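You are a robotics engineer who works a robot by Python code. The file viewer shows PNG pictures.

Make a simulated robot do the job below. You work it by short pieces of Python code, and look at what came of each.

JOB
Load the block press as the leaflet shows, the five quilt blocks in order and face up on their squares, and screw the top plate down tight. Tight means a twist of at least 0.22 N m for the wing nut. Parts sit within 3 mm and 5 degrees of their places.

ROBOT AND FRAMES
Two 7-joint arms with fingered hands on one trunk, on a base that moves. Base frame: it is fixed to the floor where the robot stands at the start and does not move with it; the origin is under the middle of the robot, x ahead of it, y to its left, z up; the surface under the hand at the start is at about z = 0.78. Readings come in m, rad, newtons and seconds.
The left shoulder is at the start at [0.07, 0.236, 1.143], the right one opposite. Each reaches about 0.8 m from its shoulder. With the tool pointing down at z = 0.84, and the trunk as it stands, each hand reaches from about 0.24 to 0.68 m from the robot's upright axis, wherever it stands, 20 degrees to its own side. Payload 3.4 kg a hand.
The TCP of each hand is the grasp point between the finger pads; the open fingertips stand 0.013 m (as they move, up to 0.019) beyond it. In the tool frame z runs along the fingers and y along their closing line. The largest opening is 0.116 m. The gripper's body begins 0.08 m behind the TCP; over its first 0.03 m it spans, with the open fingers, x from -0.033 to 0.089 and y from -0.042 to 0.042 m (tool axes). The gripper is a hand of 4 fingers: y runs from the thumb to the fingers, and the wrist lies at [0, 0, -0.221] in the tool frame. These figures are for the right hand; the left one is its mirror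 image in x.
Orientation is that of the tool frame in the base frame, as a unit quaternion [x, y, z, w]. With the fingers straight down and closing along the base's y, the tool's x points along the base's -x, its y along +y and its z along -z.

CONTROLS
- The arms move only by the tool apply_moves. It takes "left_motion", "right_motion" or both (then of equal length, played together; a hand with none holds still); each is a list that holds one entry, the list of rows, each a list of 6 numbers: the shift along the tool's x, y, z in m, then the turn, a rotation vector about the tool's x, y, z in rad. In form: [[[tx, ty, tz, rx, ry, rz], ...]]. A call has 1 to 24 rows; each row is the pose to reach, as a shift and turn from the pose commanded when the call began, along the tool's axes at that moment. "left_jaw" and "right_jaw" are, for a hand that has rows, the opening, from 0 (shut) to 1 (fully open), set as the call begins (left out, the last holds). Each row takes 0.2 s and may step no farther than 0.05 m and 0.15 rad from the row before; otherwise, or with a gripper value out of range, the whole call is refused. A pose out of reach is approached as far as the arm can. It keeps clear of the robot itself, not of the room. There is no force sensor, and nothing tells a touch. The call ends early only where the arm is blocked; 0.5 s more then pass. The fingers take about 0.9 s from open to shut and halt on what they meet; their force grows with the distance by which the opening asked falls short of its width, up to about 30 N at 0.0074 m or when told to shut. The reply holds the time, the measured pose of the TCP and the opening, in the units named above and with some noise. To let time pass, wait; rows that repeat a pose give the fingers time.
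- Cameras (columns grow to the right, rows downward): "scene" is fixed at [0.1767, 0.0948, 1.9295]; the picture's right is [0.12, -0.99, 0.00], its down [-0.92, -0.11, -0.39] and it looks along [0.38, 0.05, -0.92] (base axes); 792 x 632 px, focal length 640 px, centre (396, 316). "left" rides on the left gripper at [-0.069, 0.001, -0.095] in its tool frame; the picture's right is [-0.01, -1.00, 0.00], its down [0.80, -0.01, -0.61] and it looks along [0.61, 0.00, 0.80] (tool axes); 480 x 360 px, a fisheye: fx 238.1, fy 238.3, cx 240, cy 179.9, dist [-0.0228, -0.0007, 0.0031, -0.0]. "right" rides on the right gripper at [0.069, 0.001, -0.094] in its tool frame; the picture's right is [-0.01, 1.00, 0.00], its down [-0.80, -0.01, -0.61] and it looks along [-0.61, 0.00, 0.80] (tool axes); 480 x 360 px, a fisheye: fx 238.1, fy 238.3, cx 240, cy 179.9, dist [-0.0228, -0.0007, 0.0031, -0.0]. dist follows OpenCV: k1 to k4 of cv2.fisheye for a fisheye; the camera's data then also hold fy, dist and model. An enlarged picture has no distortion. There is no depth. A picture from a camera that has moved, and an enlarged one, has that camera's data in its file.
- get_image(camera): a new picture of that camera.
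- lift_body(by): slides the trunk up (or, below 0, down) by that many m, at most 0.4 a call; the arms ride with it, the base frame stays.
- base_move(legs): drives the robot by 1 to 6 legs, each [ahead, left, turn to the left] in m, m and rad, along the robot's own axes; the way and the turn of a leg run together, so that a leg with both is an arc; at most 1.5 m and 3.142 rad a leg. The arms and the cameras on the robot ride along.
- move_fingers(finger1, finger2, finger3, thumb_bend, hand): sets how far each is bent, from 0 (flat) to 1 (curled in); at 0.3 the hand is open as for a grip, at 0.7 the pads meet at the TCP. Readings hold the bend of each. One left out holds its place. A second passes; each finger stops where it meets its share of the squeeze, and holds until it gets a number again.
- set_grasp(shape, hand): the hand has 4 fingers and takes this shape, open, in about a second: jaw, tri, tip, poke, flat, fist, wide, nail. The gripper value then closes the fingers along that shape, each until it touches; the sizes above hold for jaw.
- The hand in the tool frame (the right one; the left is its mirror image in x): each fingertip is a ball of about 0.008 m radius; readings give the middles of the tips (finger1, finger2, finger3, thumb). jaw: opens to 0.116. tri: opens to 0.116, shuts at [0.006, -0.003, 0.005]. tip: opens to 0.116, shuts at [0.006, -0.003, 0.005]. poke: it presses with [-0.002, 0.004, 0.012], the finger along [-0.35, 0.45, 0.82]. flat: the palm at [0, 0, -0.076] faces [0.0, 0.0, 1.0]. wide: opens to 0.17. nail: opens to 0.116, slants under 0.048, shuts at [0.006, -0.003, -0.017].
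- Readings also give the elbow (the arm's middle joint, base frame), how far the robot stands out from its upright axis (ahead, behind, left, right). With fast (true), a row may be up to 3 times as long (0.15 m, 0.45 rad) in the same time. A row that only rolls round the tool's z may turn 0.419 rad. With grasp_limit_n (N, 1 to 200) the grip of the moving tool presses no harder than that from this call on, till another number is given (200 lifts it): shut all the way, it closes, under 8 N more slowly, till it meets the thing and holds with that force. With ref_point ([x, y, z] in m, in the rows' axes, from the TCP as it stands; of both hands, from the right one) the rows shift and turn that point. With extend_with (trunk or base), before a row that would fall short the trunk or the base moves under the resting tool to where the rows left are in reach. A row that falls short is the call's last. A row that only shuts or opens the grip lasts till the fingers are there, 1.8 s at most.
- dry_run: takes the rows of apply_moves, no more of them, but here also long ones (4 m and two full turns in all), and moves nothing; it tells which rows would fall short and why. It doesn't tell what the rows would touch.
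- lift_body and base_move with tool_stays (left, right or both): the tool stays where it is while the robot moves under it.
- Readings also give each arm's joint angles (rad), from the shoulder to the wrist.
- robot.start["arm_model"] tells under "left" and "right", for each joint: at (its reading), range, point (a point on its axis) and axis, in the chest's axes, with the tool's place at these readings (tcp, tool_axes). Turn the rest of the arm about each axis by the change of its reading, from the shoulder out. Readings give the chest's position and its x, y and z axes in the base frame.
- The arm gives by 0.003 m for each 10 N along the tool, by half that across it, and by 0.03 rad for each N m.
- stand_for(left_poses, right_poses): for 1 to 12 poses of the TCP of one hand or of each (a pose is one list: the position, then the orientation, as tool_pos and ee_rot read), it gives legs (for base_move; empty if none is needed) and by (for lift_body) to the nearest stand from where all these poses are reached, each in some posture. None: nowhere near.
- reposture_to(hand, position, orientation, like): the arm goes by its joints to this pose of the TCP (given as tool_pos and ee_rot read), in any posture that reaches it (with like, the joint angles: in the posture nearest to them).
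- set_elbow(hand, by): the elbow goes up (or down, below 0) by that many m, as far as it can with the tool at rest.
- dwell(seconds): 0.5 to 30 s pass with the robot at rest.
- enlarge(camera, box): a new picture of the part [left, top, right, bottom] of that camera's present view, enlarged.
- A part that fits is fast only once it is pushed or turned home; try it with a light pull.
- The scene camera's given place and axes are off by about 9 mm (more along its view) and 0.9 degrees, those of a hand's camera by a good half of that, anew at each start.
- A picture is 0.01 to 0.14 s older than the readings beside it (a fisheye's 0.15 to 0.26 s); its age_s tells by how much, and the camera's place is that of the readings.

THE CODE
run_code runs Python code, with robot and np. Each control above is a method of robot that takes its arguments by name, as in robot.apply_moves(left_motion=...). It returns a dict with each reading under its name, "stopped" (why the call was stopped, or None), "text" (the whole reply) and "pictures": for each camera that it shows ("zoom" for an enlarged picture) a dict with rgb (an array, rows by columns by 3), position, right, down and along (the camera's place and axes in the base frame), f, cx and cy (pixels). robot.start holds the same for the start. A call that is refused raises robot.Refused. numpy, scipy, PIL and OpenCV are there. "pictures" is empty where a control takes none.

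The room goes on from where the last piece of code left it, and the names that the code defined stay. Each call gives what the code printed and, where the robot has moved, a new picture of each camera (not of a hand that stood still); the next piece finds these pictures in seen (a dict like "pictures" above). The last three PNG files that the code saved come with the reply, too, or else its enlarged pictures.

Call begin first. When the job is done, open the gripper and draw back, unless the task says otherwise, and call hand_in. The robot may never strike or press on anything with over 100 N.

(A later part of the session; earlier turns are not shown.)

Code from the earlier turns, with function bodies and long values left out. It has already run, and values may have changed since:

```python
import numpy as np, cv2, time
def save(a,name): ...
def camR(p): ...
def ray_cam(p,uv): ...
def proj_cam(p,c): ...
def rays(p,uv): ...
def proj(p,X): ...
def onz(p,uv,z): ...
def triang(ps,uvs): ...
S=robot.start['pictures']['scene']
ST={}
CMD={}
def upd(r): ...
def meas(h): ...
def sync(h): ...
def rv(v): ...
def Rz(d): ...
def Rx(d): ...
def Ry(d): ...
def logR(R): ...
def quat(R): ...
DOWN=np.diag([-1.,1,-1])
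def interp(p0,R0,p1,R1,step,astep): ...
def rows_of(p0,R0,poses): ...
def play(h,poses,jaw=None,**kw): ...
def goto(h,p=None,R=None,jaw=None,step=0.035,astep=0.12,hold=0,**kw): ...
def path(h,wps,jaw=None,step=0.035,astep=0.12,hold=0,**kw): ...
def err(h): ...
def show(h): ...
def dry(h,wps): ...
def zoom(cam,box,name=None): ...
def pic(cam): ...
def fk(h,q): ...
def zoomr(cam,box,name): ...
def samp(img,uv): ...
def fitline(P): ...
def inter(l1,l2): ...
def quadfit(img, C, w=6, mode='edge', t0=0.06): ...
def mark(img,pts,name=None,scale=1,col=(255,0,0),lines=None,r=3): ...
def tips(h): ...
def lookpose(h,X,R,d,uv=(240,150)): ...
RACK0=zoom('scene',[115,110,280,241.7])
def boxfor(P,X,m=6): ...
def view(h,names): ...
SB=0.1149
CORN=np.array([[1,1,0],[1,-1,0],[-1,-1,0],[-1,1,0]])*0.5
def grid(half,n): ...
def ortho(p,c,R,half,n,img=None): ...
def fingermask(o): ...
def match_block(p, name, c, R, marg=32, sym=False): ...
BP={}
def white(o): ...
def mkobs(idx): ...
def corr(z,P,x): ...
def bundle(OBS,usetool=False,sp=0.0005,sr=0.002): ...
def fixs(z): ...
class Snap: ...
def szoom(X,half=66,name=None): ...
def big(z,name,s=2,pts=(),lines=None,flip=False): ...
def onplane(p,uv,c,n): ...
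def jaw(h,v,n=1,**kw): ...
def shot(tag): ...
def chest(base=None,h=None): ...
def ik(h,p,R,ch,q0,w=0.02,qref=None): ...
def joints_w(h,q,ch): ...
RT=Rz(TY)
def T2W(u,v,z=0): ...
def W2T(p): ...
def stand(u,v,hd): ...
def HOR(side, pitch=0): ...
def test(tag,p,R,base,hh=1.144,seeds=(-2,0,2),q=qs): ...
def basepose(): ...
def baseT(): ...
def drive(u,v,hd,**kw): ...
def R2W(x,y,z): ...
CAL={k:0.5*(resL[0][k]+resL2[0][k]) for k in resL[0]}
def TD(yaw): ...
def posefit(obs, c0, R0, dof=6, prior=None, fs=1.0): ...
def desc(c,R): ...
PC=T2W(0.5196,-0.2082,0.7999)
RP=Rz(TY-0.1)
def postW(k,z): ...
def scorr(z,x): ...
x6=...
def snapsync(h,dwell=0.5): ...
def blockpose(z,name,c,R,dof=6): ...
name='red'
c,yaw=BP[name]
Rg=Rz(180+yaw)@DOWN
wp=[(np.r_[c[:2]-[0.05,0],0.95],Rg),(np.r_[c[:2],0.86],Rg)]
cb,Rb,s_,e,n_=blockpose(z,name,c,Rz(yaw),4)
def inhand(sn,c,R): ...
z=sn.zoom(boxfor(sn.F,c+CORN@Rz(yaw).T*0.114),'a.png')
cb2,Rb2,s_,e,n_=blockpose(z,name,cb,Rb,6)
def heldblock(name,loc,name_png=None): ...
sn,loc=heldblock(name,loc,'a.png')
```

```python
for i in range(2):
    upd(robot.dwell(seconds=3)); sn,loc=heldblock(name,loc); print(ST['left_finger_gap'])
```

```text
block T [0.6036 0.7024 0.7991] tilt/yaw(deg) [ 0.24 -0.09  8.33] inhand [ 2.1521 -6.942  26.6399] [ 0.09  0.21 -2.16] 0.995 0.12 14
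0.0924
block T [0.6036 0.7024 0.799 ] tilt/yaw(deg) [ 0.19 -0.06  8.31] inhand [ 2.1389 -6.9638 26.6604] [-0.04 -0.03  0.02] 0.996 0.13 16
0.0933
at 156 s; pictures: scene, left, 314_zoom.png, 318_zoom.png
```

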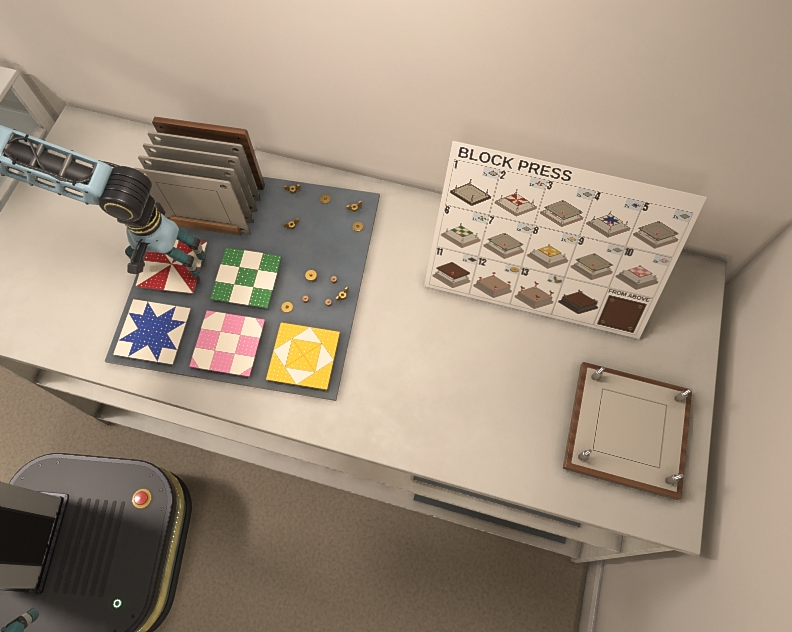

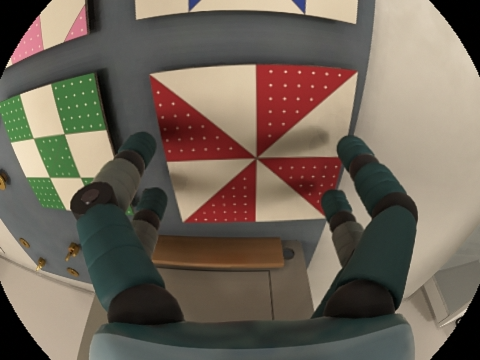

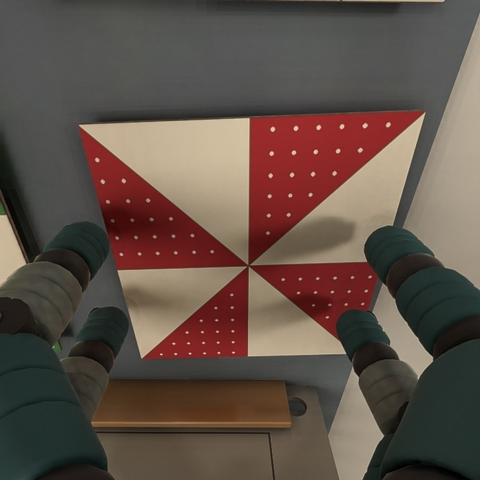

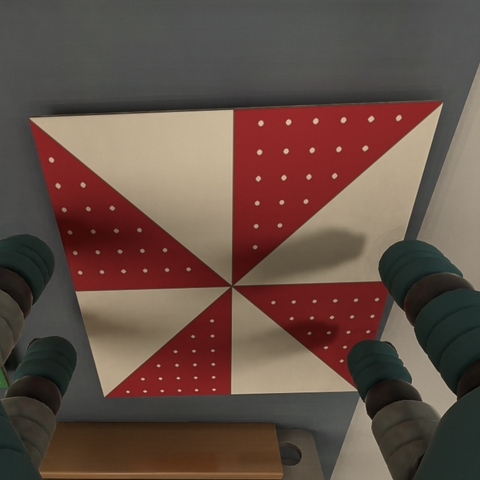

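```python
def block_target(sn,loc):
    c=sn.pt+sn.Rt@loc[0]; R=sn.Rt@loc[1]; yaw=np.degrees(np.arctan2(R[1,0],R[0,0])); return c,yaw
cb,yaw=block_target(sn,loc); Rg=Rz(180+yaw)@DOWN
CMD['left']=(sn.pt,sn.Rt)
goto('left',np.r_[cb[:2],0.82],Rg,jaw=0.76,hold=2)
goto('left',np.r_[cb[:2],cb[2]+0.0045],Rg,step=0.008)
loc=(np.array([0,0,0.0045]),Rg.T@Rz(yaw))
sn,loc=heldblock(name,loc)
goto('left',CMD['left'][0]+sn.Rt@(loc[0]-[0,0,0.003]))
sn,loc=heldblock(name,loc,'a.png'); show('left')
```

```text
block T [0.6039 0.7019 0.7981] tilt/yaw(deg) [ 0.19 -0.14  8.29] inhand [ 0.2218 -0.0734  4.4978] [ 0.11  0.14 -0.17] 0.994 0.15 16
block T [0.6033 0.7019 0.7992] tilt/yaw(deg) [ 0.21 -0.09  8.32] inhand [-0.1422  0.1336  2.8161] [ 0.02 -0.   -0.01] 0.994 0.15 16
left pos [0.7087 0.5958 0.8015] errmm [-0.7  0.1 -0.5] errdeg [ 0.12  0.11 -0.16] gap 0.1296 q [ 0.96  1.83 -1.46  1.9   1.56 -1.07  0.04] elbow [0.6939, 0.8639, 1.1692]
at 159 s; pictures: scene, left, a.png
```

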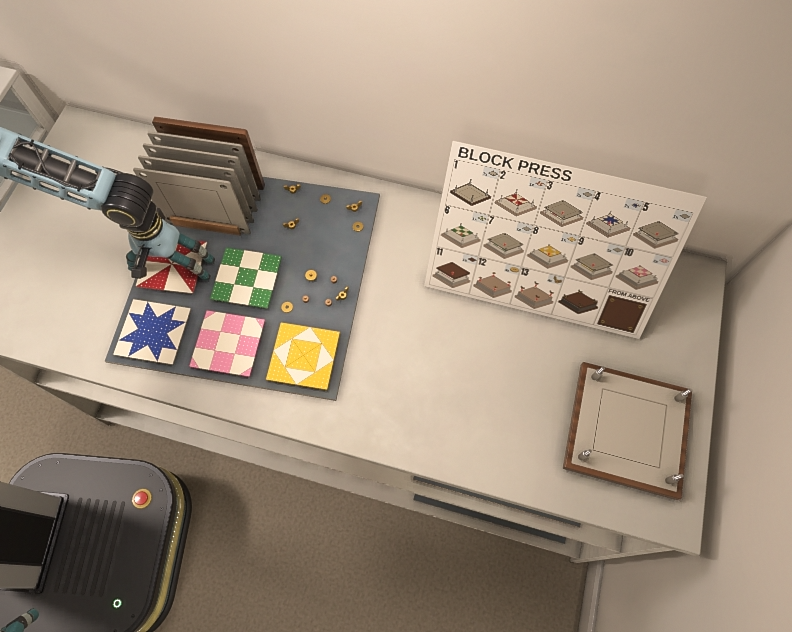

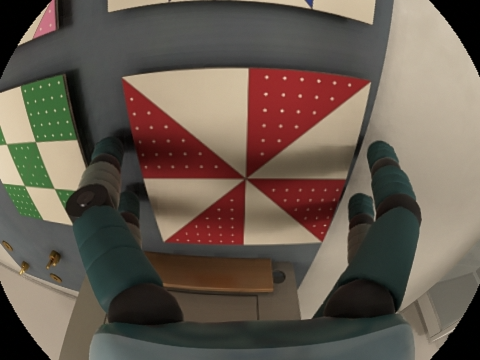

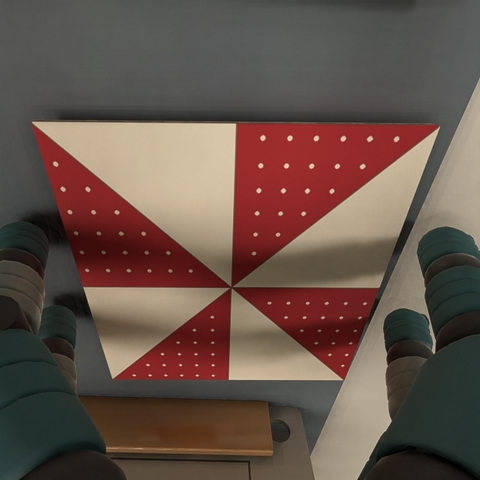

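```python
jaw('left',0.6,n=3,grasp_limit_n=4); sn,loc=heldblock(name,loc); print(ST['left_finger_gap'],sn.tips.ravel())
goto('left',CMD['left'][0]+[0,0,0.005],step=0.003)
for i in range(3):
    sn,loc=heldblock(name,loc); print(ST['clock'],ST['left_finger_gap'],sn.tips.ravel()); upd(robot.dwell(seconds=4))
```

```text
block T [0.6038 0.7019 0.7993] tilt/yaw(deg) [ 0.2  -0.08  8.42] inhand [-0.041   0.1669  3.4037] [-0.   -0.02 -0.11] 0.994 0.13 14
0.1102 [-0.0189  0.0639  0.0054  0.0188  0.0642  0.0038  0.0183 -0.063   0.005  -0.0203 -0.0633  0.0052]
block T [0.6035 0.7027 0.8024] tilt/yaw(deg) [0.16 0.02 8.43] inhand [-0.0881  0.0858  3.7608] [-0.04 -0.08  0.01] 0.994 0.13 14
162.2 0.1102 [-0.0189  0.0639  0.0054  0.0189  0.0632  0.0037  0.0183 -0.063   0.005  -0.0203 -0.0633  0.0052]
block T [0.6036 0.7029 0.8024] tilt/yaw(deg) [ 0.16 -0.01  8.49] inhand [-0.0936 -0.0965  3.7565] [-0.01  0.03 -0.05] 0.994 0.14 15
166.7 0.1103 [-0.0189  0.0639  0.0054  0.0189  0.0632  0.0037  0.0183 -0.0637  0.0047 -0.0203 -0.0633  0.0052]
block T [0.6036 0.7027 0.8023] tilt/yaw(deg) [ 0.12 -0.13  8.43] inhand [-0.082   0.1354  3.8715] [-0.05  0.12  0.05] 0.994 0.13 15
171.2 0.1109 [-0.0189  0.0639  0.0054  0.0193  0.0641  0.0043  0.0183 -0.0637  0.0047 -0.0203 -0.0633  0.0052]
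at 175 s; pictures: scene, left, 337_zoom.png, 341_zoom.png, 345_zoom.png
```

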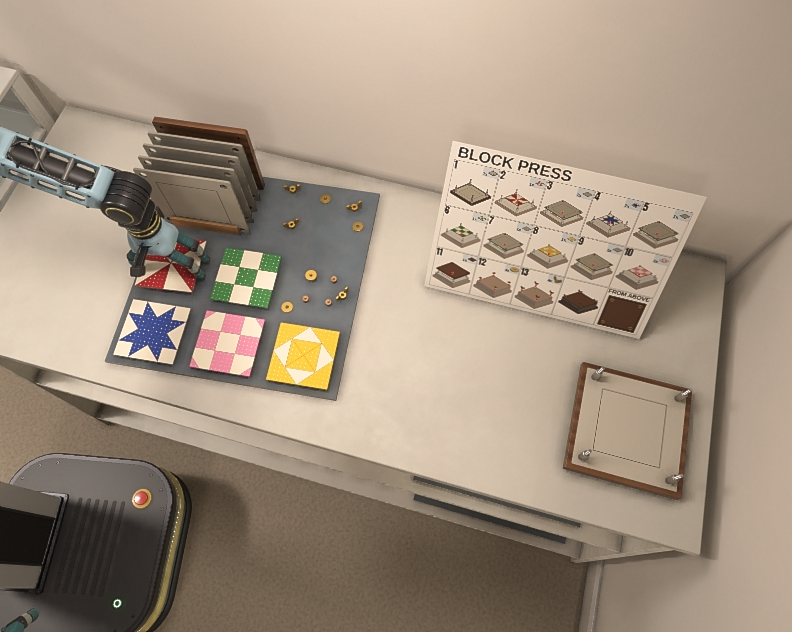

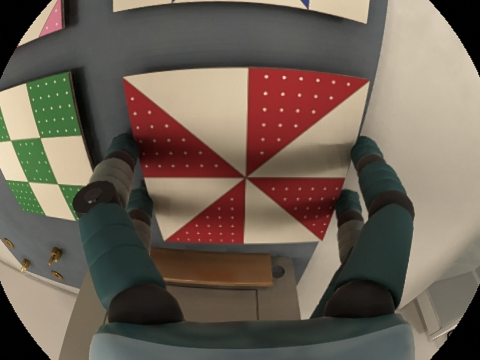

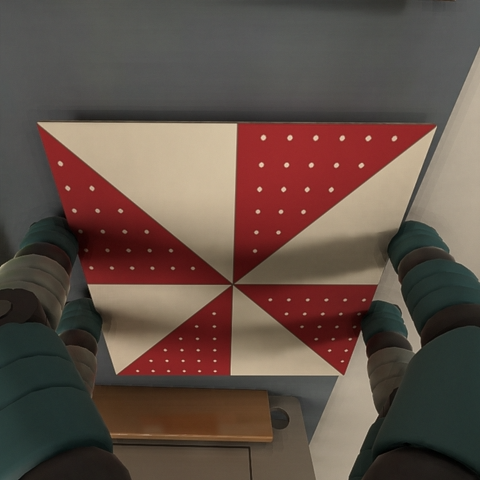

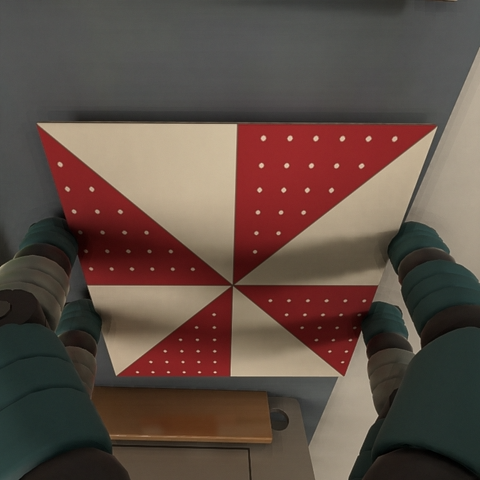

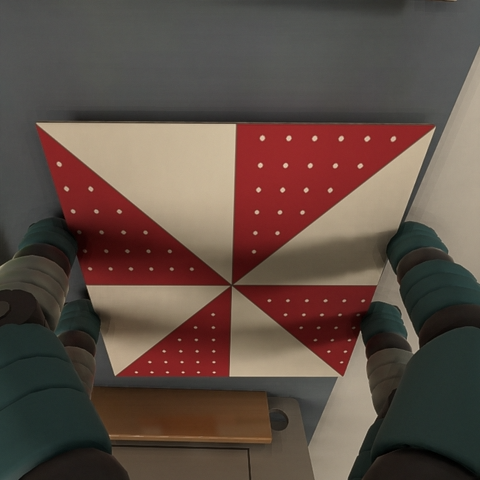

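```python
def carry_to_press(z=0.89):
    p=CMD['left'][0]; bv=baseT()[1]
    path('left',[(np.r_[p[:2],z],None),(T2W(0.52,bv-0.22-0.04,z),TD(180))],step=0.02,astep=0.08)
    drive(0.04,0.22,-80)
def hand_for(loc,c,R):
    Rt=R@loc[1].T; return c-Rt@loc[0],Rt
carry_to_press()
sn,loc=heldblock(name,loc); CMD['left']=(sn.pt,sn.Rt)
p,R=hand_for(loc,np.r_[PC[:2],0.885],RP); goto('left',p,R,step=0.02)
sn,loc=heldblock(name,loc); CMD['left']=(sn.pt,sn.Rt); show('left')
```

```text
base T [  0.0434   0.2207 -79.2217] out [0.423, 0.263, 0.573, 0.52]
block T [ 0.5247 -0.0392  0.8852] tilt/yaw(deg) [-0.07 -0.36  0.51] inhand [-0.0766  0.1762  4.3774] [-0.    0.27  0.  ] 0.997 0.12 15
block T [ 0.5197 -0.2081  0.8857] tilt/yaw(deg) [-0.06 -0.34  0.  ] inhand [-0.0016  0.2043  4.7527] [0.02 0.07 0.  ] 0.997 0.13 16
left pos [ 0.479  -0.2884  0.8909] errmm [-0.3  0.7  0.4] errdeg [-0.02  0.04  0.06] gap 0.1107 q [ 1.14  1.08 -1.08  1.49  1.36 -1.66  0.16] elbow [0.5501, 0.0091, 1.0921]
at 186 s; pictures: scene, right, left, 352_zoom.png, 356_zoom.png
```

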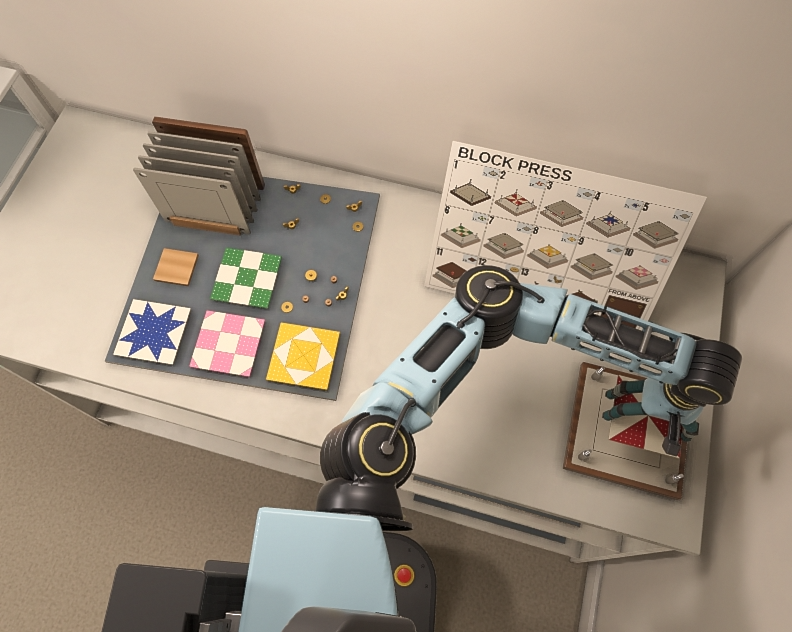

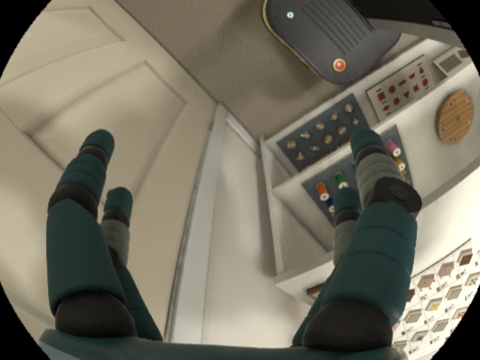

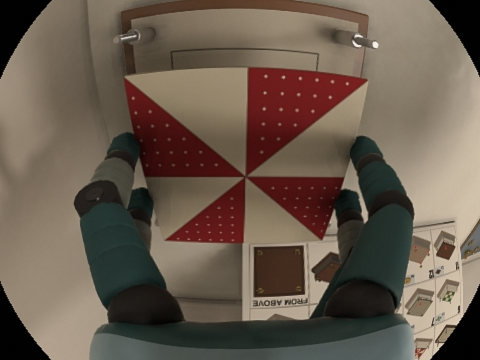

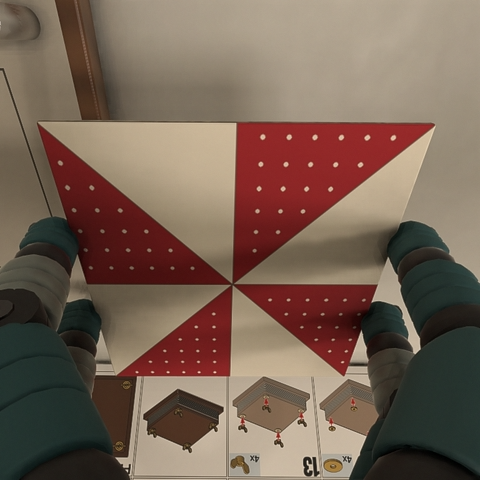

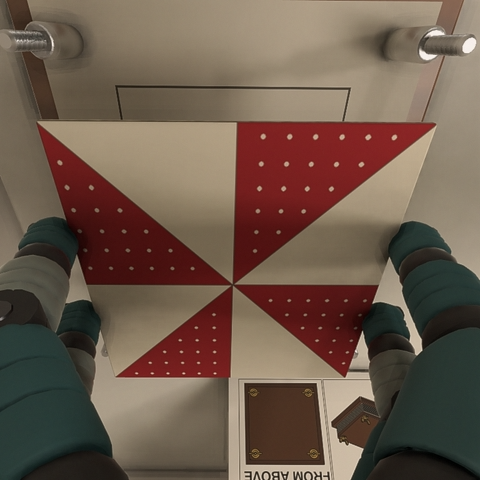

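```python
def level(R):
    # nearest straight-down orientation
    return Rz(np.degrees(np.arctan2(-R[1,0],-R[0,0])))@DOWN
def lower_block(zs,loc):
    p,R=hand_for(loc,np.r_[PC[:2],0.8],RP); R=level(R); p[2]=zs+0.0140
    path('left',[(p+[0,0,0.012],R)],step=0.015); goto('left',p,R,step=0.005)
lower_block(0.7999,loc)
sn,loc=heldblock(name,loc,'a.png'); show('left'); print(sn.pt,W2T(PC))
```

```text
block T [ 0.5187 -0.2093  0.8087] tilt/yaw(deg) [ 0.   -0.37 -0.08] inhand [0.0186 0.2018 4.9007] [0.01 0.07 0.  ] 0.996 0.15 16
left pos [ 0.4778 -0.2899  0.8135] errmm [-1.4 -0.7 -0.4] errdeg [0.03 0.34 0.04] gap 0.1107 q [ 1.03  1.04 -1.15  1.42  1.32 -1.48  0.14] elbow [0.5443, 0.0091, 1.0732]
[ 0.4781 -0.2902  0.8136] [ 0.5196 -0.2082  0.7999]
at 189 s; pictures: scene, left, a.png
```

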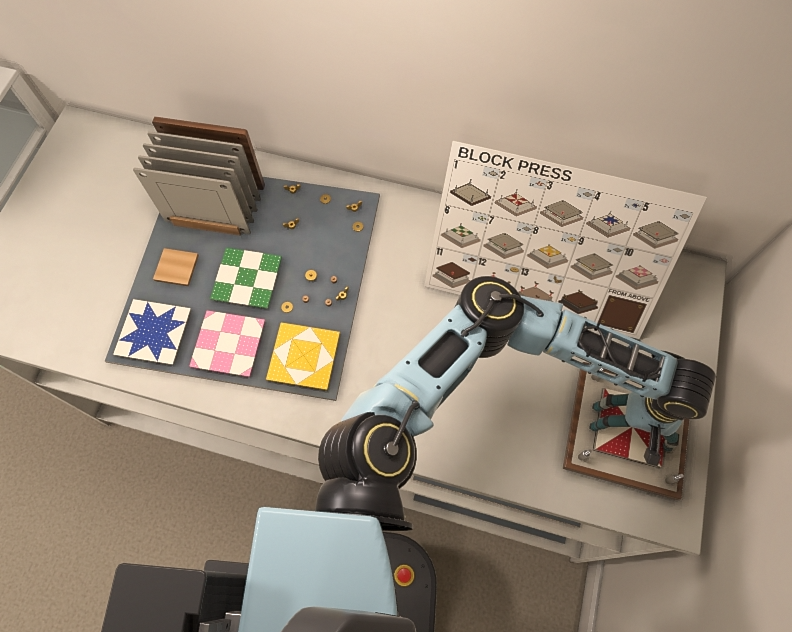

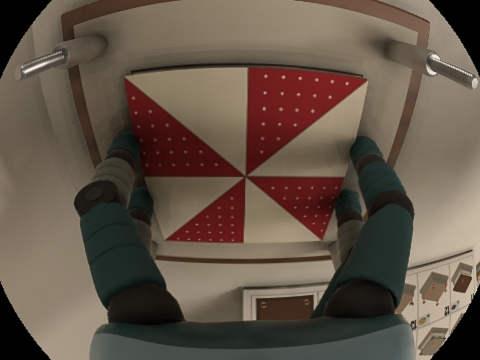

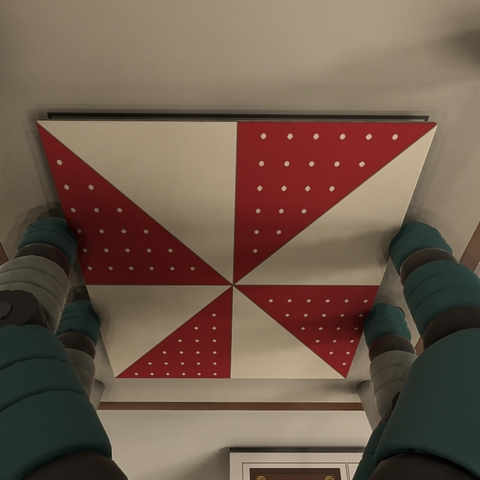

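```python
c=sn.pt+sn.Rt@loc[0]; R=sn.Rt@loc[1]
z=sn.zoom(boxfor(sn.F,c+CORN@R.T*0.114))
X=W2T(onz(z,[(49,114.5),(427,117)],0.7999)); print(X)
off=X.mean(0)-[0.5196-0.0573,-0.2082,0.7999]; print(off)
d=PC+RT@off-c; d[2]=0; print(W2T(d))
goto('left',CMD['left'][0]+d,hold=1)
jaw('left',0.78,n=2)
sn,loc=heldblock(name,loc)
goto('left',CMD['left'][0]+[0,0,0.09],step=0.02)
goto('left',T2W(0.50,-0.02,0.93))
def check_block(name,zs,png='a.png'):
    z=szoom(np.r_[PC[:2],zs],66); 
    best=None
    for k in range(4):
        try:
            r_=blockpose(z,name,np.r_[PC[:2],zs+0.002],RP@Rz(90*k),3)
            if best is None or r_[2]>best[2]: best=r_+(k,)
        except Exception as e: pass
    c,R=best[:2]; print(name,'offset mm',(W2T(c-PC)*1000).round(2),'yaw',np.degrees(logR(RP.T@R@Rz(-90*best[-1]))[2]).round(2),best[2:]); save(z['rgb'],png)
    return c,R
check_block('red',0.7999)
```

```text
[[ 0.4617 -0.2656  0.7999]
 [ 0.4617 -0.1517  0.7999]]
[-0.0006 -0.0005  0.    ]
[0.0003 0.0007 0.    ]
block T [ 0.5185 -0.2093  0.8019] tilt/yaw(deg) [ 0.06 -0.22 -0.14] inhand [-0.121   0.1602 11.7689] [ 0.06 -0.16  0.06] 0.996 0.14 16
red offset mm [-0.58 -1.01  2.  ] yaw 0.14 (0.9990541221385317, np.float64(0.40945180255145863), 16, 2)
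at 195 s; pictures: scene, left, a.png
```

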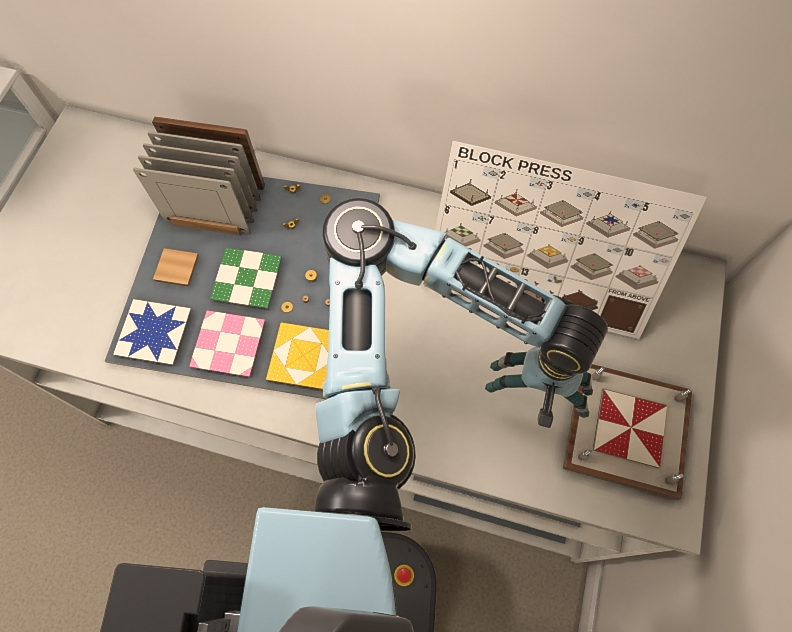

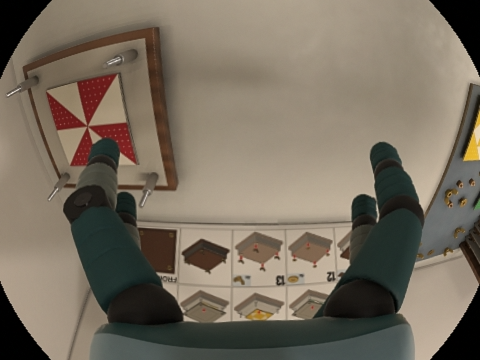

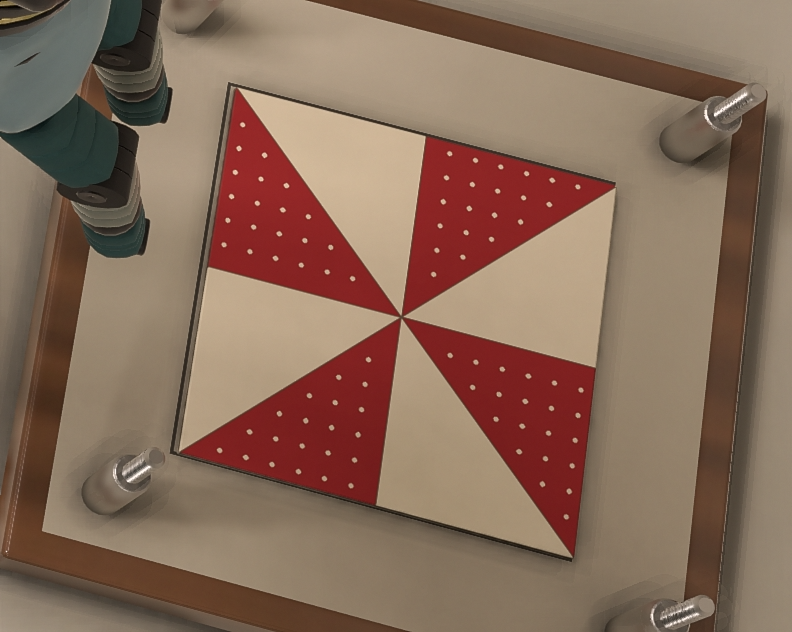

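```python
goto('left',T2W(0.50,0.05,0.98))
upd(robot.set_grasp(shape='jaw',hand='left'))
def mf(h='left',f1=None,f2=None,f3=None,th=None):
    a={k:float(v) for k,v in dict(finger1=f1,finger2=f2,finger3=f3,thumb_bend=th).items() if v is not None}
    return upd(robot.move_fingers(hand=h,**a))
for b in(0.5,0.6,0.7,0.75,0.8,0.85,0.9,1.0):
    mf(f1=b,f2=b,f3=0.3,th=0.3); print(b,ST['left_bend'],(tips('left')[:2]*1000).ravel())
mf(f1=0.3,f2=0.3)
for b in(0.5,0.6,0.7,0.75,0.8,0.85,0.9,1.0):
    mf(f3=b,th=b); print(b,ST['left_bend'],(tips('left')[2:]*1000).ravel())
z=pic('left'); save(z['rgb'],'a.png')
```

```text
0.5 [0.37, 0.36, 0.3, 0.3] [-19.4  56.9   6.7  19.1  56.8   6.5]
0.6 [0.45, 0.44, 0.3, 0.3] [-19.2  43.9   8.1  18.8  44.    8.9]
0.7 [0.53, 0.53, 0.3, 0.3] [-18.9  31.1   8.1  18.9  32.2   7.5]
0.75 [0.62, 0.62, 0.3, 0.3] [-19.1  18.8   6.8  19.   20.6   5.9]
0.8 [0.7, 0.7, 0.3, 0.3] [-19.2   8.7   3.   18.9   9.5   3.1]
0.85 [0.77, 0.76, 0.3, 0.3] [-19.7  -2.4  -2.7  18.6  -2.1  -2.8]
0.9 [0.83, 0.83, 0.3, 0.3] [-19.1 -12.1  -9.8  19.5 -12.2  -9.8]
1.0 [0.87, 0.87, 0.3, 0.3] [-18.9 -17.9 -15.8  19.7 -17.9 -17.6]
0.5 [0.75, 0.76, 0.36, 0.33] [ 19.3 -56.9   6.5 -18.4 -56.9   7.3]
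0.6 [0.69, 0.7, 0.44, 0.38] [ 19.8 -45.6   8.  -19.8 -36.4   7.8]
0.7 [0.6, 0.61, 0.52, 0.64] [ 18.6 -32.6   7.9 -19.1 -20.2   6.6]
0.75 [0.5, 0.52, 0.61, 0.75] [ 18.8 -20.7   6.4 -19.2  -3.2   2.3]
0.8 [0.4, 0.42, 0.69, 0.79] [ 18.3 -10.7   2.7 -18.9   5.1  -2.2]
0.85 [0.3, 0.36, 0.76, 0.85] [ 19.8   1.6  -3.2 -18.2  10.6  -6.9]
0.9 [0.3, 0.32, 0.82, 0.9] [ 18.6  11.1  -9.8 -18.6  15.8 -12. ]
1.0 [0.3, 0.3, 0.88, 1.0] [ 18.6  17.6 -18.8 -19.   24.6 -22.6]
at 220 s; pictures: scene, left, a.png
```

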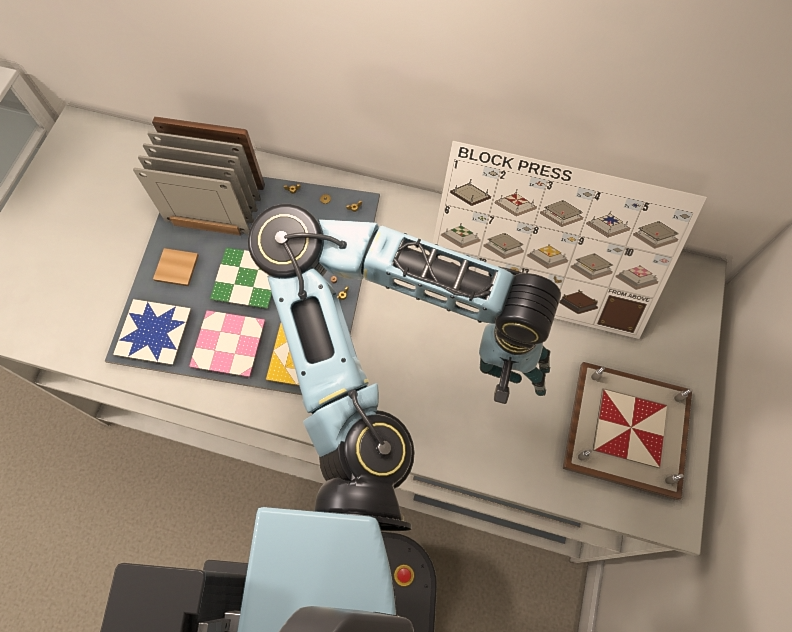

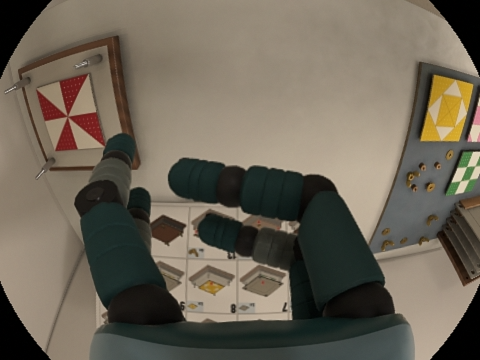

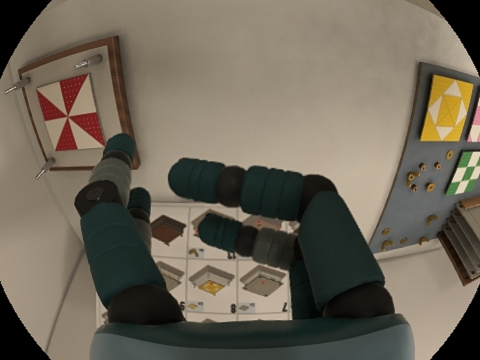

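```python
jaw('left',1.0,grasp_limit_n=200)
for b in(0.5,0.55,0.6,0.65):
    mf(f1=b,f2=b,f3=b,th=b); print(b,ST['left_bend'],(tips('left')[:,1:]*1000).ravel())
for b in(0.7,0.75,0.8):
    mf(f1=0.4,f2=0.4,f3=b,th=b); print(b,ST['left_bend'],(tips('left')[:,1:]*1000).ravel())
jaw('left',1.0)
RKY=-3.3
def rackR(side,tilt):
    # side=-1: tool +y toward the back; side=+1: tool -y toward the back; wrist leaning to the front
    return Rz(RKY)@Ry(-tilt)@Rz(90*side)@DOWN
print(rackR(-1,26))
for bv in(0.9,1.0):
  bA=stand(0.04,bv,-80)
  for s in(-1,1):
    test('rack%d'%s,(0.80,0.546,0.95),rackR(s,26),bA); test('  up',(0.80,0.546,1.03),rackR(s,26),bA); test('  plate',(0.92,0.54,0.95),rackR(s,18),bA)
for bv in(0.22,0.32,0.42):
  bB=stand(0.04,bv,-80); print(bv)
  for s in(-1,1): test('hor%d'%s,T2W(0.519,-0.13,0.84),HOR(s,26),bB,q=np.array([0.8,1.3,-1.3,1.9,1.5,0.3,0]))
```

```text
0.5 [0.46, 0.46, 0.45, 0.5] [ 42.1   6.6  42.3   5.8 -43.7   6.6 -36.8   5. ]
0.55 [0.55, 0.55, 0.55, 0.55] [ 30.4   4.2  30.4   5.5 -29.9   5.1 -30.1   4.9]
0.6 [0.6, 0.6, 0.6, 0.6] [ 22.4   4.9  22.7   6.  -23.3   5.4 -23.    5. ]
0.65 [0.65, 0.65, 0.65, 0.65] [ 16.6   4.6  16.5   5.  -15.7   5.2 -14.8   4.8]
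0.7 [0.41, 0.41, 0.7, 0.7] [50.2  4.5 49.9  4.4 -8.1  5.1 -8.   5.5]
0.75 [0.4, 0.4, 0.75, 0.74] [51.9  5.1 51.   5.6  0.6 -0.3 -1.1  1.8]
0.8 [0.4, 0.4, 0.8, 0.8] [51.9  5.1 51.   5.6  7.6 -6.1  4.3 -1.7]
[[ 0.0576  0.8973  0.4376]
 [ 0.9983 -0.0517 -0.0252]
 [-0.      0.4384 -0.8988]]
rack-1 [-0.24  2.57 -0.65  1.88 -1.11  0.62 -1.58] elbowT [0.46 0.83 1.35]
rack-1 [ 1.52  1.8  -1.51  1.88  1.13 -1.57  1.57] elbowT [0.55 0.96 1.15]
  up [ 1.61  1.76 -1.35  1.83  1.17 -1.81  1.46] elbowT [0.55 0.95 1.15]
  plate [-0.71  2.49 -0.84  1.19  0.03  0.77 -2.63] elbowT [0.49 0.76 1.29]
  plate [ 1.48  1.62 -1.44  1.19  1.28 -1.47  1.08] elbowT [0.56 0.91 1.15]
rack1 [ 1.46  1.8  -1.47  1.88  1.14 -1.56 -1.56] elbowT [0.55 0.96 1.15]
  up [ 1.57  1.76 -1.31  1.83  1.17 -1.8  -1.67] elbowT [0.55 0.95 1.15]
  plate [ 1.47  1.62 -1.43  1.19  1.28 -1.47 -2.06] elbowT [0.56 0.91 1.15]
rack-1 [ 1.44  1.44 -1.41  1.56  1.1  -1.62  1.6 ] elbowT [0.56 0.96 1.14]
  up [ 1.57  1.4  -1.31  1.51  1.09 -1.82  1.49] elbowT [0.56 0.95 1.15]
  plate [-1.11  2.56 -0.78  0.76  0.31  1.01 -2.56] elbowT [0.48 0.8  1.22]
  plate [ 1.52  1.22 -1.42  0.75  1.21 -1.47  1.03] elbowT [0.55 0.9  1.14]
rack1 [ 1.46  1.44 -1.44  1.56  1.1  -1.61 -1.54] elbowT [0.56 0.96 1.14]
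  up [ 1.61  1.4  -1.36  1.51  1.1  -1.81 -1.65] elbowT [0.56 0.95 1.15]
  plate [ 1.55  1.22 -1.46  0.76  1.23 -1.47 -2.1 ] elbowT [0.55 0.9  1.15]
0.22
hor-1 [ 1.98  2.11 -2.57  2.1   0.52 -0.06 -2.61] elbowT [0.5  0.34 1.07]
hor-1 [ 0.83  1.8  -1.71  2.1   1.84  0.42  2.67] elbowT [0.55 0.27 1.16]
hor1 [ 0.74  1.8  -1.63  2.1   1.84  0.44 -0.46] elbowT [0.55 0.27 1.17]
0.32
hor-1 [-0.44  1.17  0.01  1.88  0.5  -0.2  -2.52] elbowT [0.53 0.36 1.04]
hor-1 [ 0.62  1.52 -1.28  1.88  2.35  0.27  2.22] elbowT [0.56 0.31 1.12]
hor1 [ 0.69  1.52 -1.35  1.88  2.34  0.28 -0.91] elbowT [0.56 0.31 1.12]
hor1 [ 0.61  1.52 -1.27  1.88 -0.79 -0.27  2.22] elbowT [0.56 0.31 1.12]
0.42
hor-1 [ 0.54  1.15 -0.91  1.55  0.45 -0.2  -2.33] elbowT [0.53 0.36 1.04]
hor-1 [ 1.    1.22 -1.51  1.55  2.86  0.18  1.74] elbowT [0.54 0.34 1.08]
hor1 [ 1.04  1.22 -1.56  1.55  2.81  0.18 -1.33] elbowT [0.54 0.33 1.08]
hor1 [ 1.42  1.19 -2.05  1.55  2.43  0.25 -0.8 ] elbowT [0.54 0.32 1.11]
hor1 [ 0.7   1.19 -1.12  1.55  0.19 -0.17  1.15] elbowT [0.54 0.35 1.06]
at 229 s; pictures: scene, left
```

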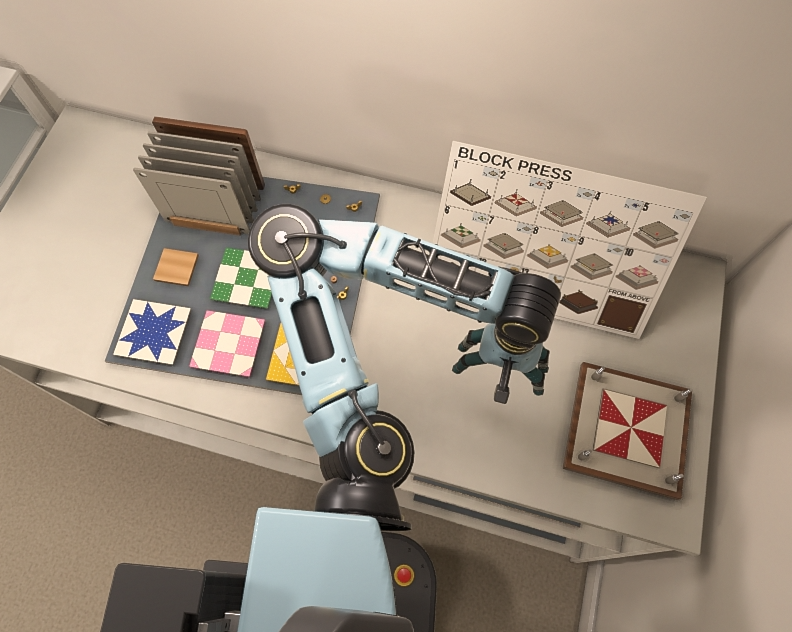

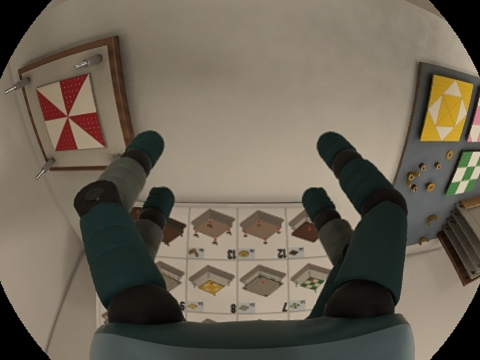

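```python
upd(robot.dwell(seconds=0.5)); print(ST['left_finger_gap'],ST['left_bend'])
for hh in(1.144,1.0,0.95):
 for bu,bv,hd in[(0.04,0.35,-80),(0.04,0.45,-80),(-0.08,0.35,-80),(-0.08,0.42,-80),(-0.08,0.25,-60),(-0.15,0.2,-60)]:
  test('h%.2f %s'%(hh,(bu,bv,hd)),T2W(0.519,-0.13,0.84),HOR(1,26),stand(bu,bv,hd),hh,seeds=(-1,),q=np.array([1.3,1.2,-1.3,1.7,1.3,-0.6,0]))
```

```text
0.1158 [0.3, 0.3, 0.3, 0.3]
h1.14 (0.04, 0.35, -80) [ 1.07  1.44 -1.7   1.8   2.44  0.26 -0.97] elbowT [0.56 0.32 1.11]
h1.14 (0.04, 0.45, -80) [ 0.41  0.92 -0.57  1.42  0.91 -0.33  0.1 ] elbowT [0.5  0.37 0.99]
h1.14 (-0.08, 0.35, -80) [ 1.38  1.39 -2.05  1.36  0.85  0.28  0.72] elbowT [0.44 0.3  1.12]
h1.14 (-0.08, 0.42, -80) [ 0.54  1.04 -0.68  1.08  2.13 -0.35 -1.04] elbowT [0.4  0.34 1.03]
h1.14 (-0.08, 0.25, -60) [ 0.58  1.06 -0.85  1.38  2.12 -0.35 -1.05] elbowT [0.4  0.34 1.03]
h1.14 (-0.15, 0.2, -60) [ 0.49  1.04 -0.63  1.15  2.3  -0.61 -1.34] elbowT [0.33 0.29 1.02]
h1.00 (0.04, 0.35, -80) [ 1.35  1.65 -1.56  2.03  0.85 -0.33  0.71] elbowT [0.56 0.37 1.  ]
h1.00 (0.04, 0.45, -80) [ 0.98  1.26 -1.06  1.66  1.   -0.46  0.44] elbowT [0.55 0.37 0.95]
h1.00 (-0.08, 0.35, -80) [ 1.24  1.61 -1.45  1.6   2.16 -0.3  -0.64] elbowT [0.44 0.36 1.  ]
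h1.00 (-0.08, 0.42, -80) [ 1.12  1.35 -1.23  1.35  1.96 -0.39 -0.51] elbowT [0.43 0.36 0.97]
h1.00 (-0.08, 0.25, -60) [ 1.12  1.3  -1.23  1.62  1.95 -0.42 -0.55] elbowT [0.43 0.36 0.97]
h1.00 (-0.15, 0.2, -60) [ 1.01  1.35 -1.1   1.41  2.33 -0.59 -0.99] elbowT [0.35 0.32 0.97]
h0.95 (0.04, 0.35, -80) [ 1.36  1.67 -1.42  2.05  1.12 -0.44  0.5 ] elbowT [0.55 0.37 0.95]
h0.95 (0.04, 0.45, -80) [ 1.16  1.28 -1.13  1.69  1.12 -0.55  0.39] elbowT [0.55 0.37 0.92]
h0.95 (-0.08, 0.35, -80) [ 1.3   1.64 -1.36  1.63  1.98 -0.43 -0.45] elbowT [0.44 0.36 0.95]
h0.95 (-0.08, 0.42, -80) [ 1.24  1.37 -1.22  1.37  1.85 -0.5  -0.39] elbowT [0.44 0.36 0.93]
h0.95 (-0.08, 0.25, -60) [ 1.24  1.32 -1.22  1.65  1.88 -0.53 -0.43] elbowT [0.43 0.36 0.93]
h0.95 (-0.15, 0.2, -60) [ 1.16  1.38 -1.14  1.44  2.22 -0.67 -0.84] elbowT [0.35 0.32 0.93]
at 229 s; pictures: scene
```

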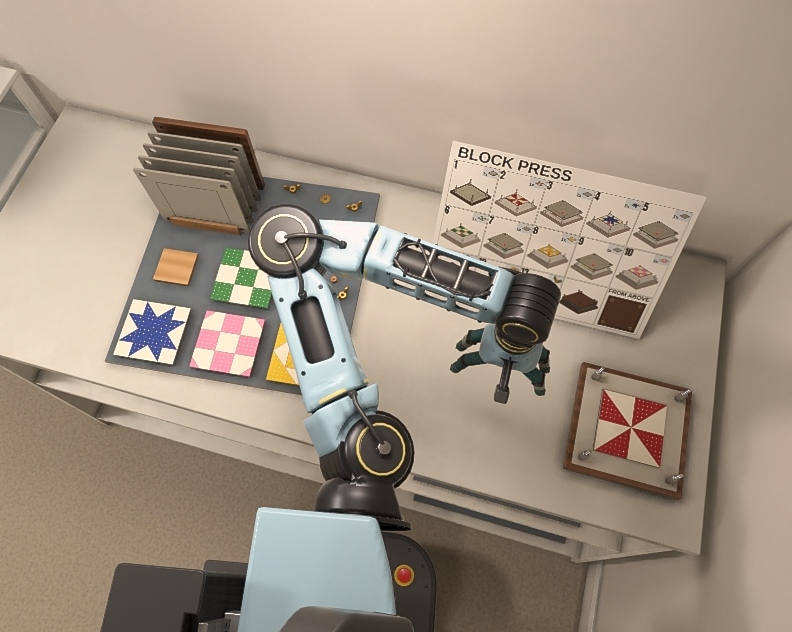

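```python
drive(0.04,0.95,-80)
wp=[(T2W(0.56,0.72,1.05),TD(135)),(np.array([0.79,0.547,1.04]),rackR(1,26))]
print(dry('left',wp)); path('left',wp); sn=snapsync('left'); show('left')
za=sn.at((0.85,0.545,0.965),100); big(za,'a.png',flip=False)
rs=szoom((0.86,0.54,0.93),66,'b.png')
```

```text
base T [  0.0402   0.9488 -79.2331] out [0.402, 0.263, 0.544, 0.52]
every row is in reach
left fingertips at the last pose, as now bent (base frame): [[0.734, 0.571, 1.007], [0.732, 0.533, 1.007], [0.85, 0.526, 1.065], [0.853, 0.564, 1.065]]
left pos [0.7899 0.5483 1.0402] errmm [-0.5  0.6  0.1] errdeg [ 0.08 -0.   -0.03] gap 0.1158 q [ 1.04  1.57 -0.74  1.73  1.15 -1.87 -1.63] elbow [0.7066, 0.8483, 1.1489]
at 237 s; pictures: scene, right, left, a.png, b.png
```

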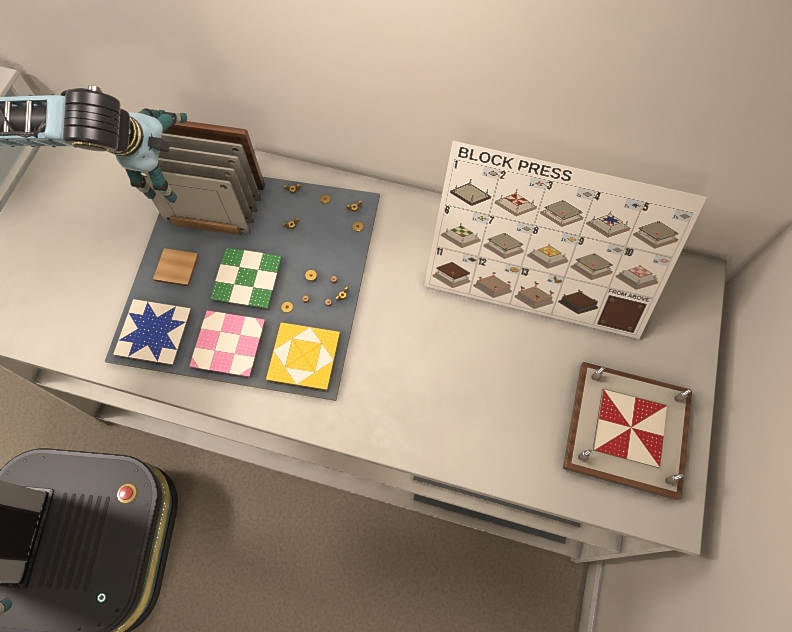

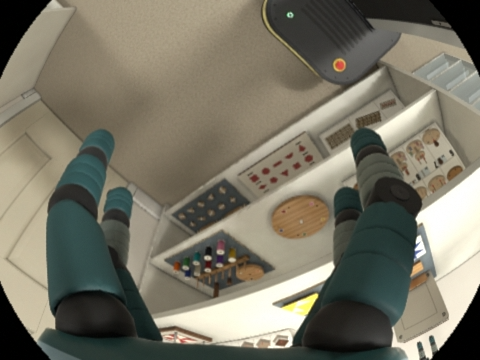

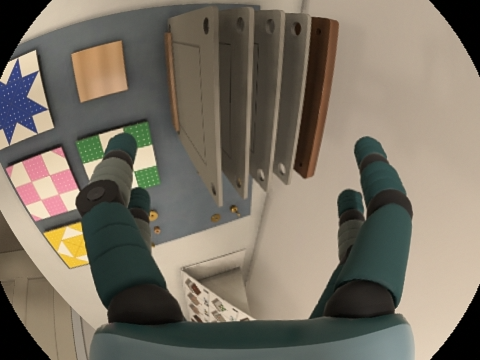

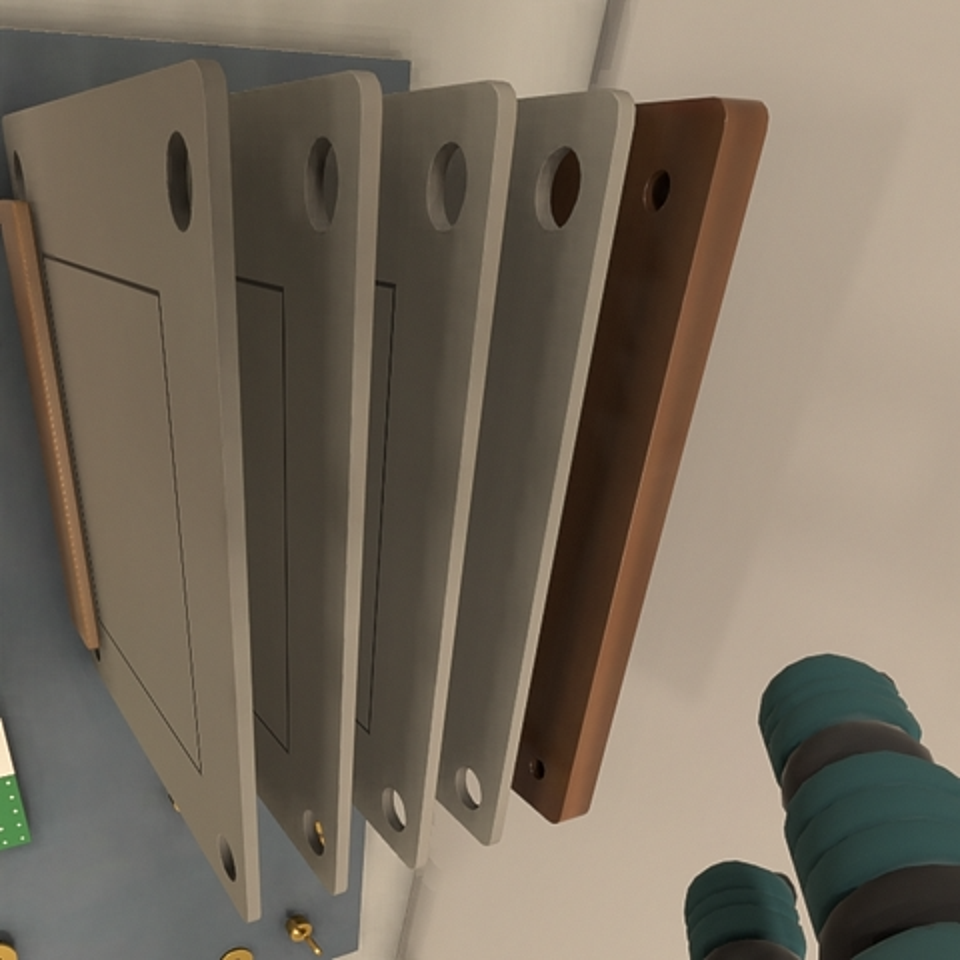

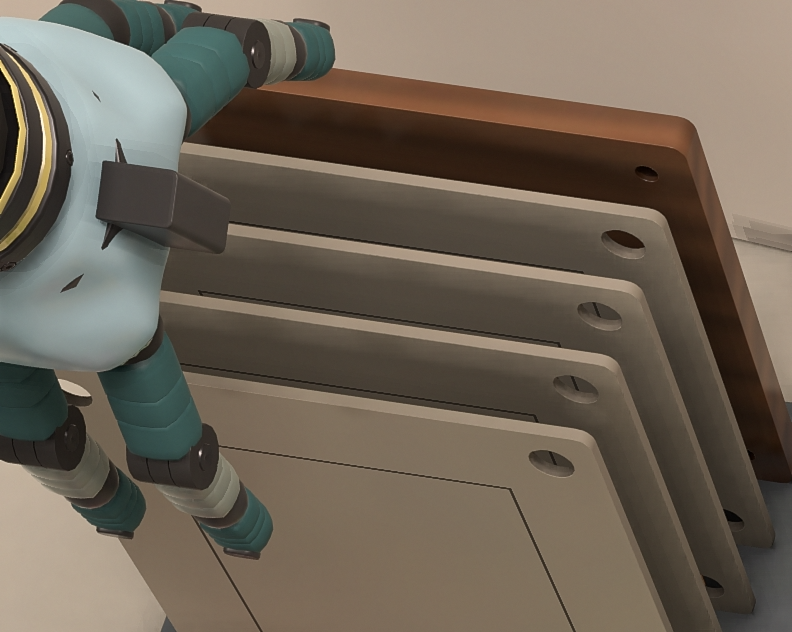

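```python
RK=Rz(RKY); RC0=np.array([0.8025,0.5462,0.967])
o=ortho(za,RC0+RK@[0.06,0,0],RK,0.1,1000)[0]; save(o,'a.png')
c1,e=quadfit(za['rgb'],np.array([(160,293),(201,772),(100,625),(45,256)])/2,w=3,mode='line'); print(e)
rs0=fixs(RACK0)
SQL=CORN*0.1146
RBd=np.stack([[0,0,1.],RK@[0,1,0],RK@[-1,0,0]],1); print(np.linalg.det(RBd))
cB=np.array([0.8025,0.5462,0.877])
c2,e=quadfit(rs0['rgb'],proj(rs0,cB+SQL@RBd.T),w=8,mode='line'); c2,e=quadfit(rs0['rgb'],c2,w=3,mode='line'); print(e)
print(proj(za,cB+SQL@RBd.T),c1)
cB,RBd2,e=posefit([(za,SQL,c1),(rs0,SQL,c2)],cB,RBd); print(cB,np.degrees(logR(RBd2@RBd.T)),e)
```

```text
[np.float64(0.08), np.float64(0.03), np.float64(0.09), np.float64(0.01)]
0.9999999999999997
[np.float64(0.01), np.float64(0.02), np.float64(0.09), np.float64(0.01)]
[[ 81.7349 150.8663]
 [102.7999 387.7322]
 [ 51.7763 311.1086]
 [ 23.1966 130.1042]] [[ 79.3432 146.8435]
 [100.5955 387.2226]
 [ 48.6997 308.5478]
 [ 20.8801 127.2787]]
[0.8021 0.5472 0.8763] [ 0.0851  0.2565 -0.0646] 0.9681367051100227
at 237 s; pictures: a.png
```

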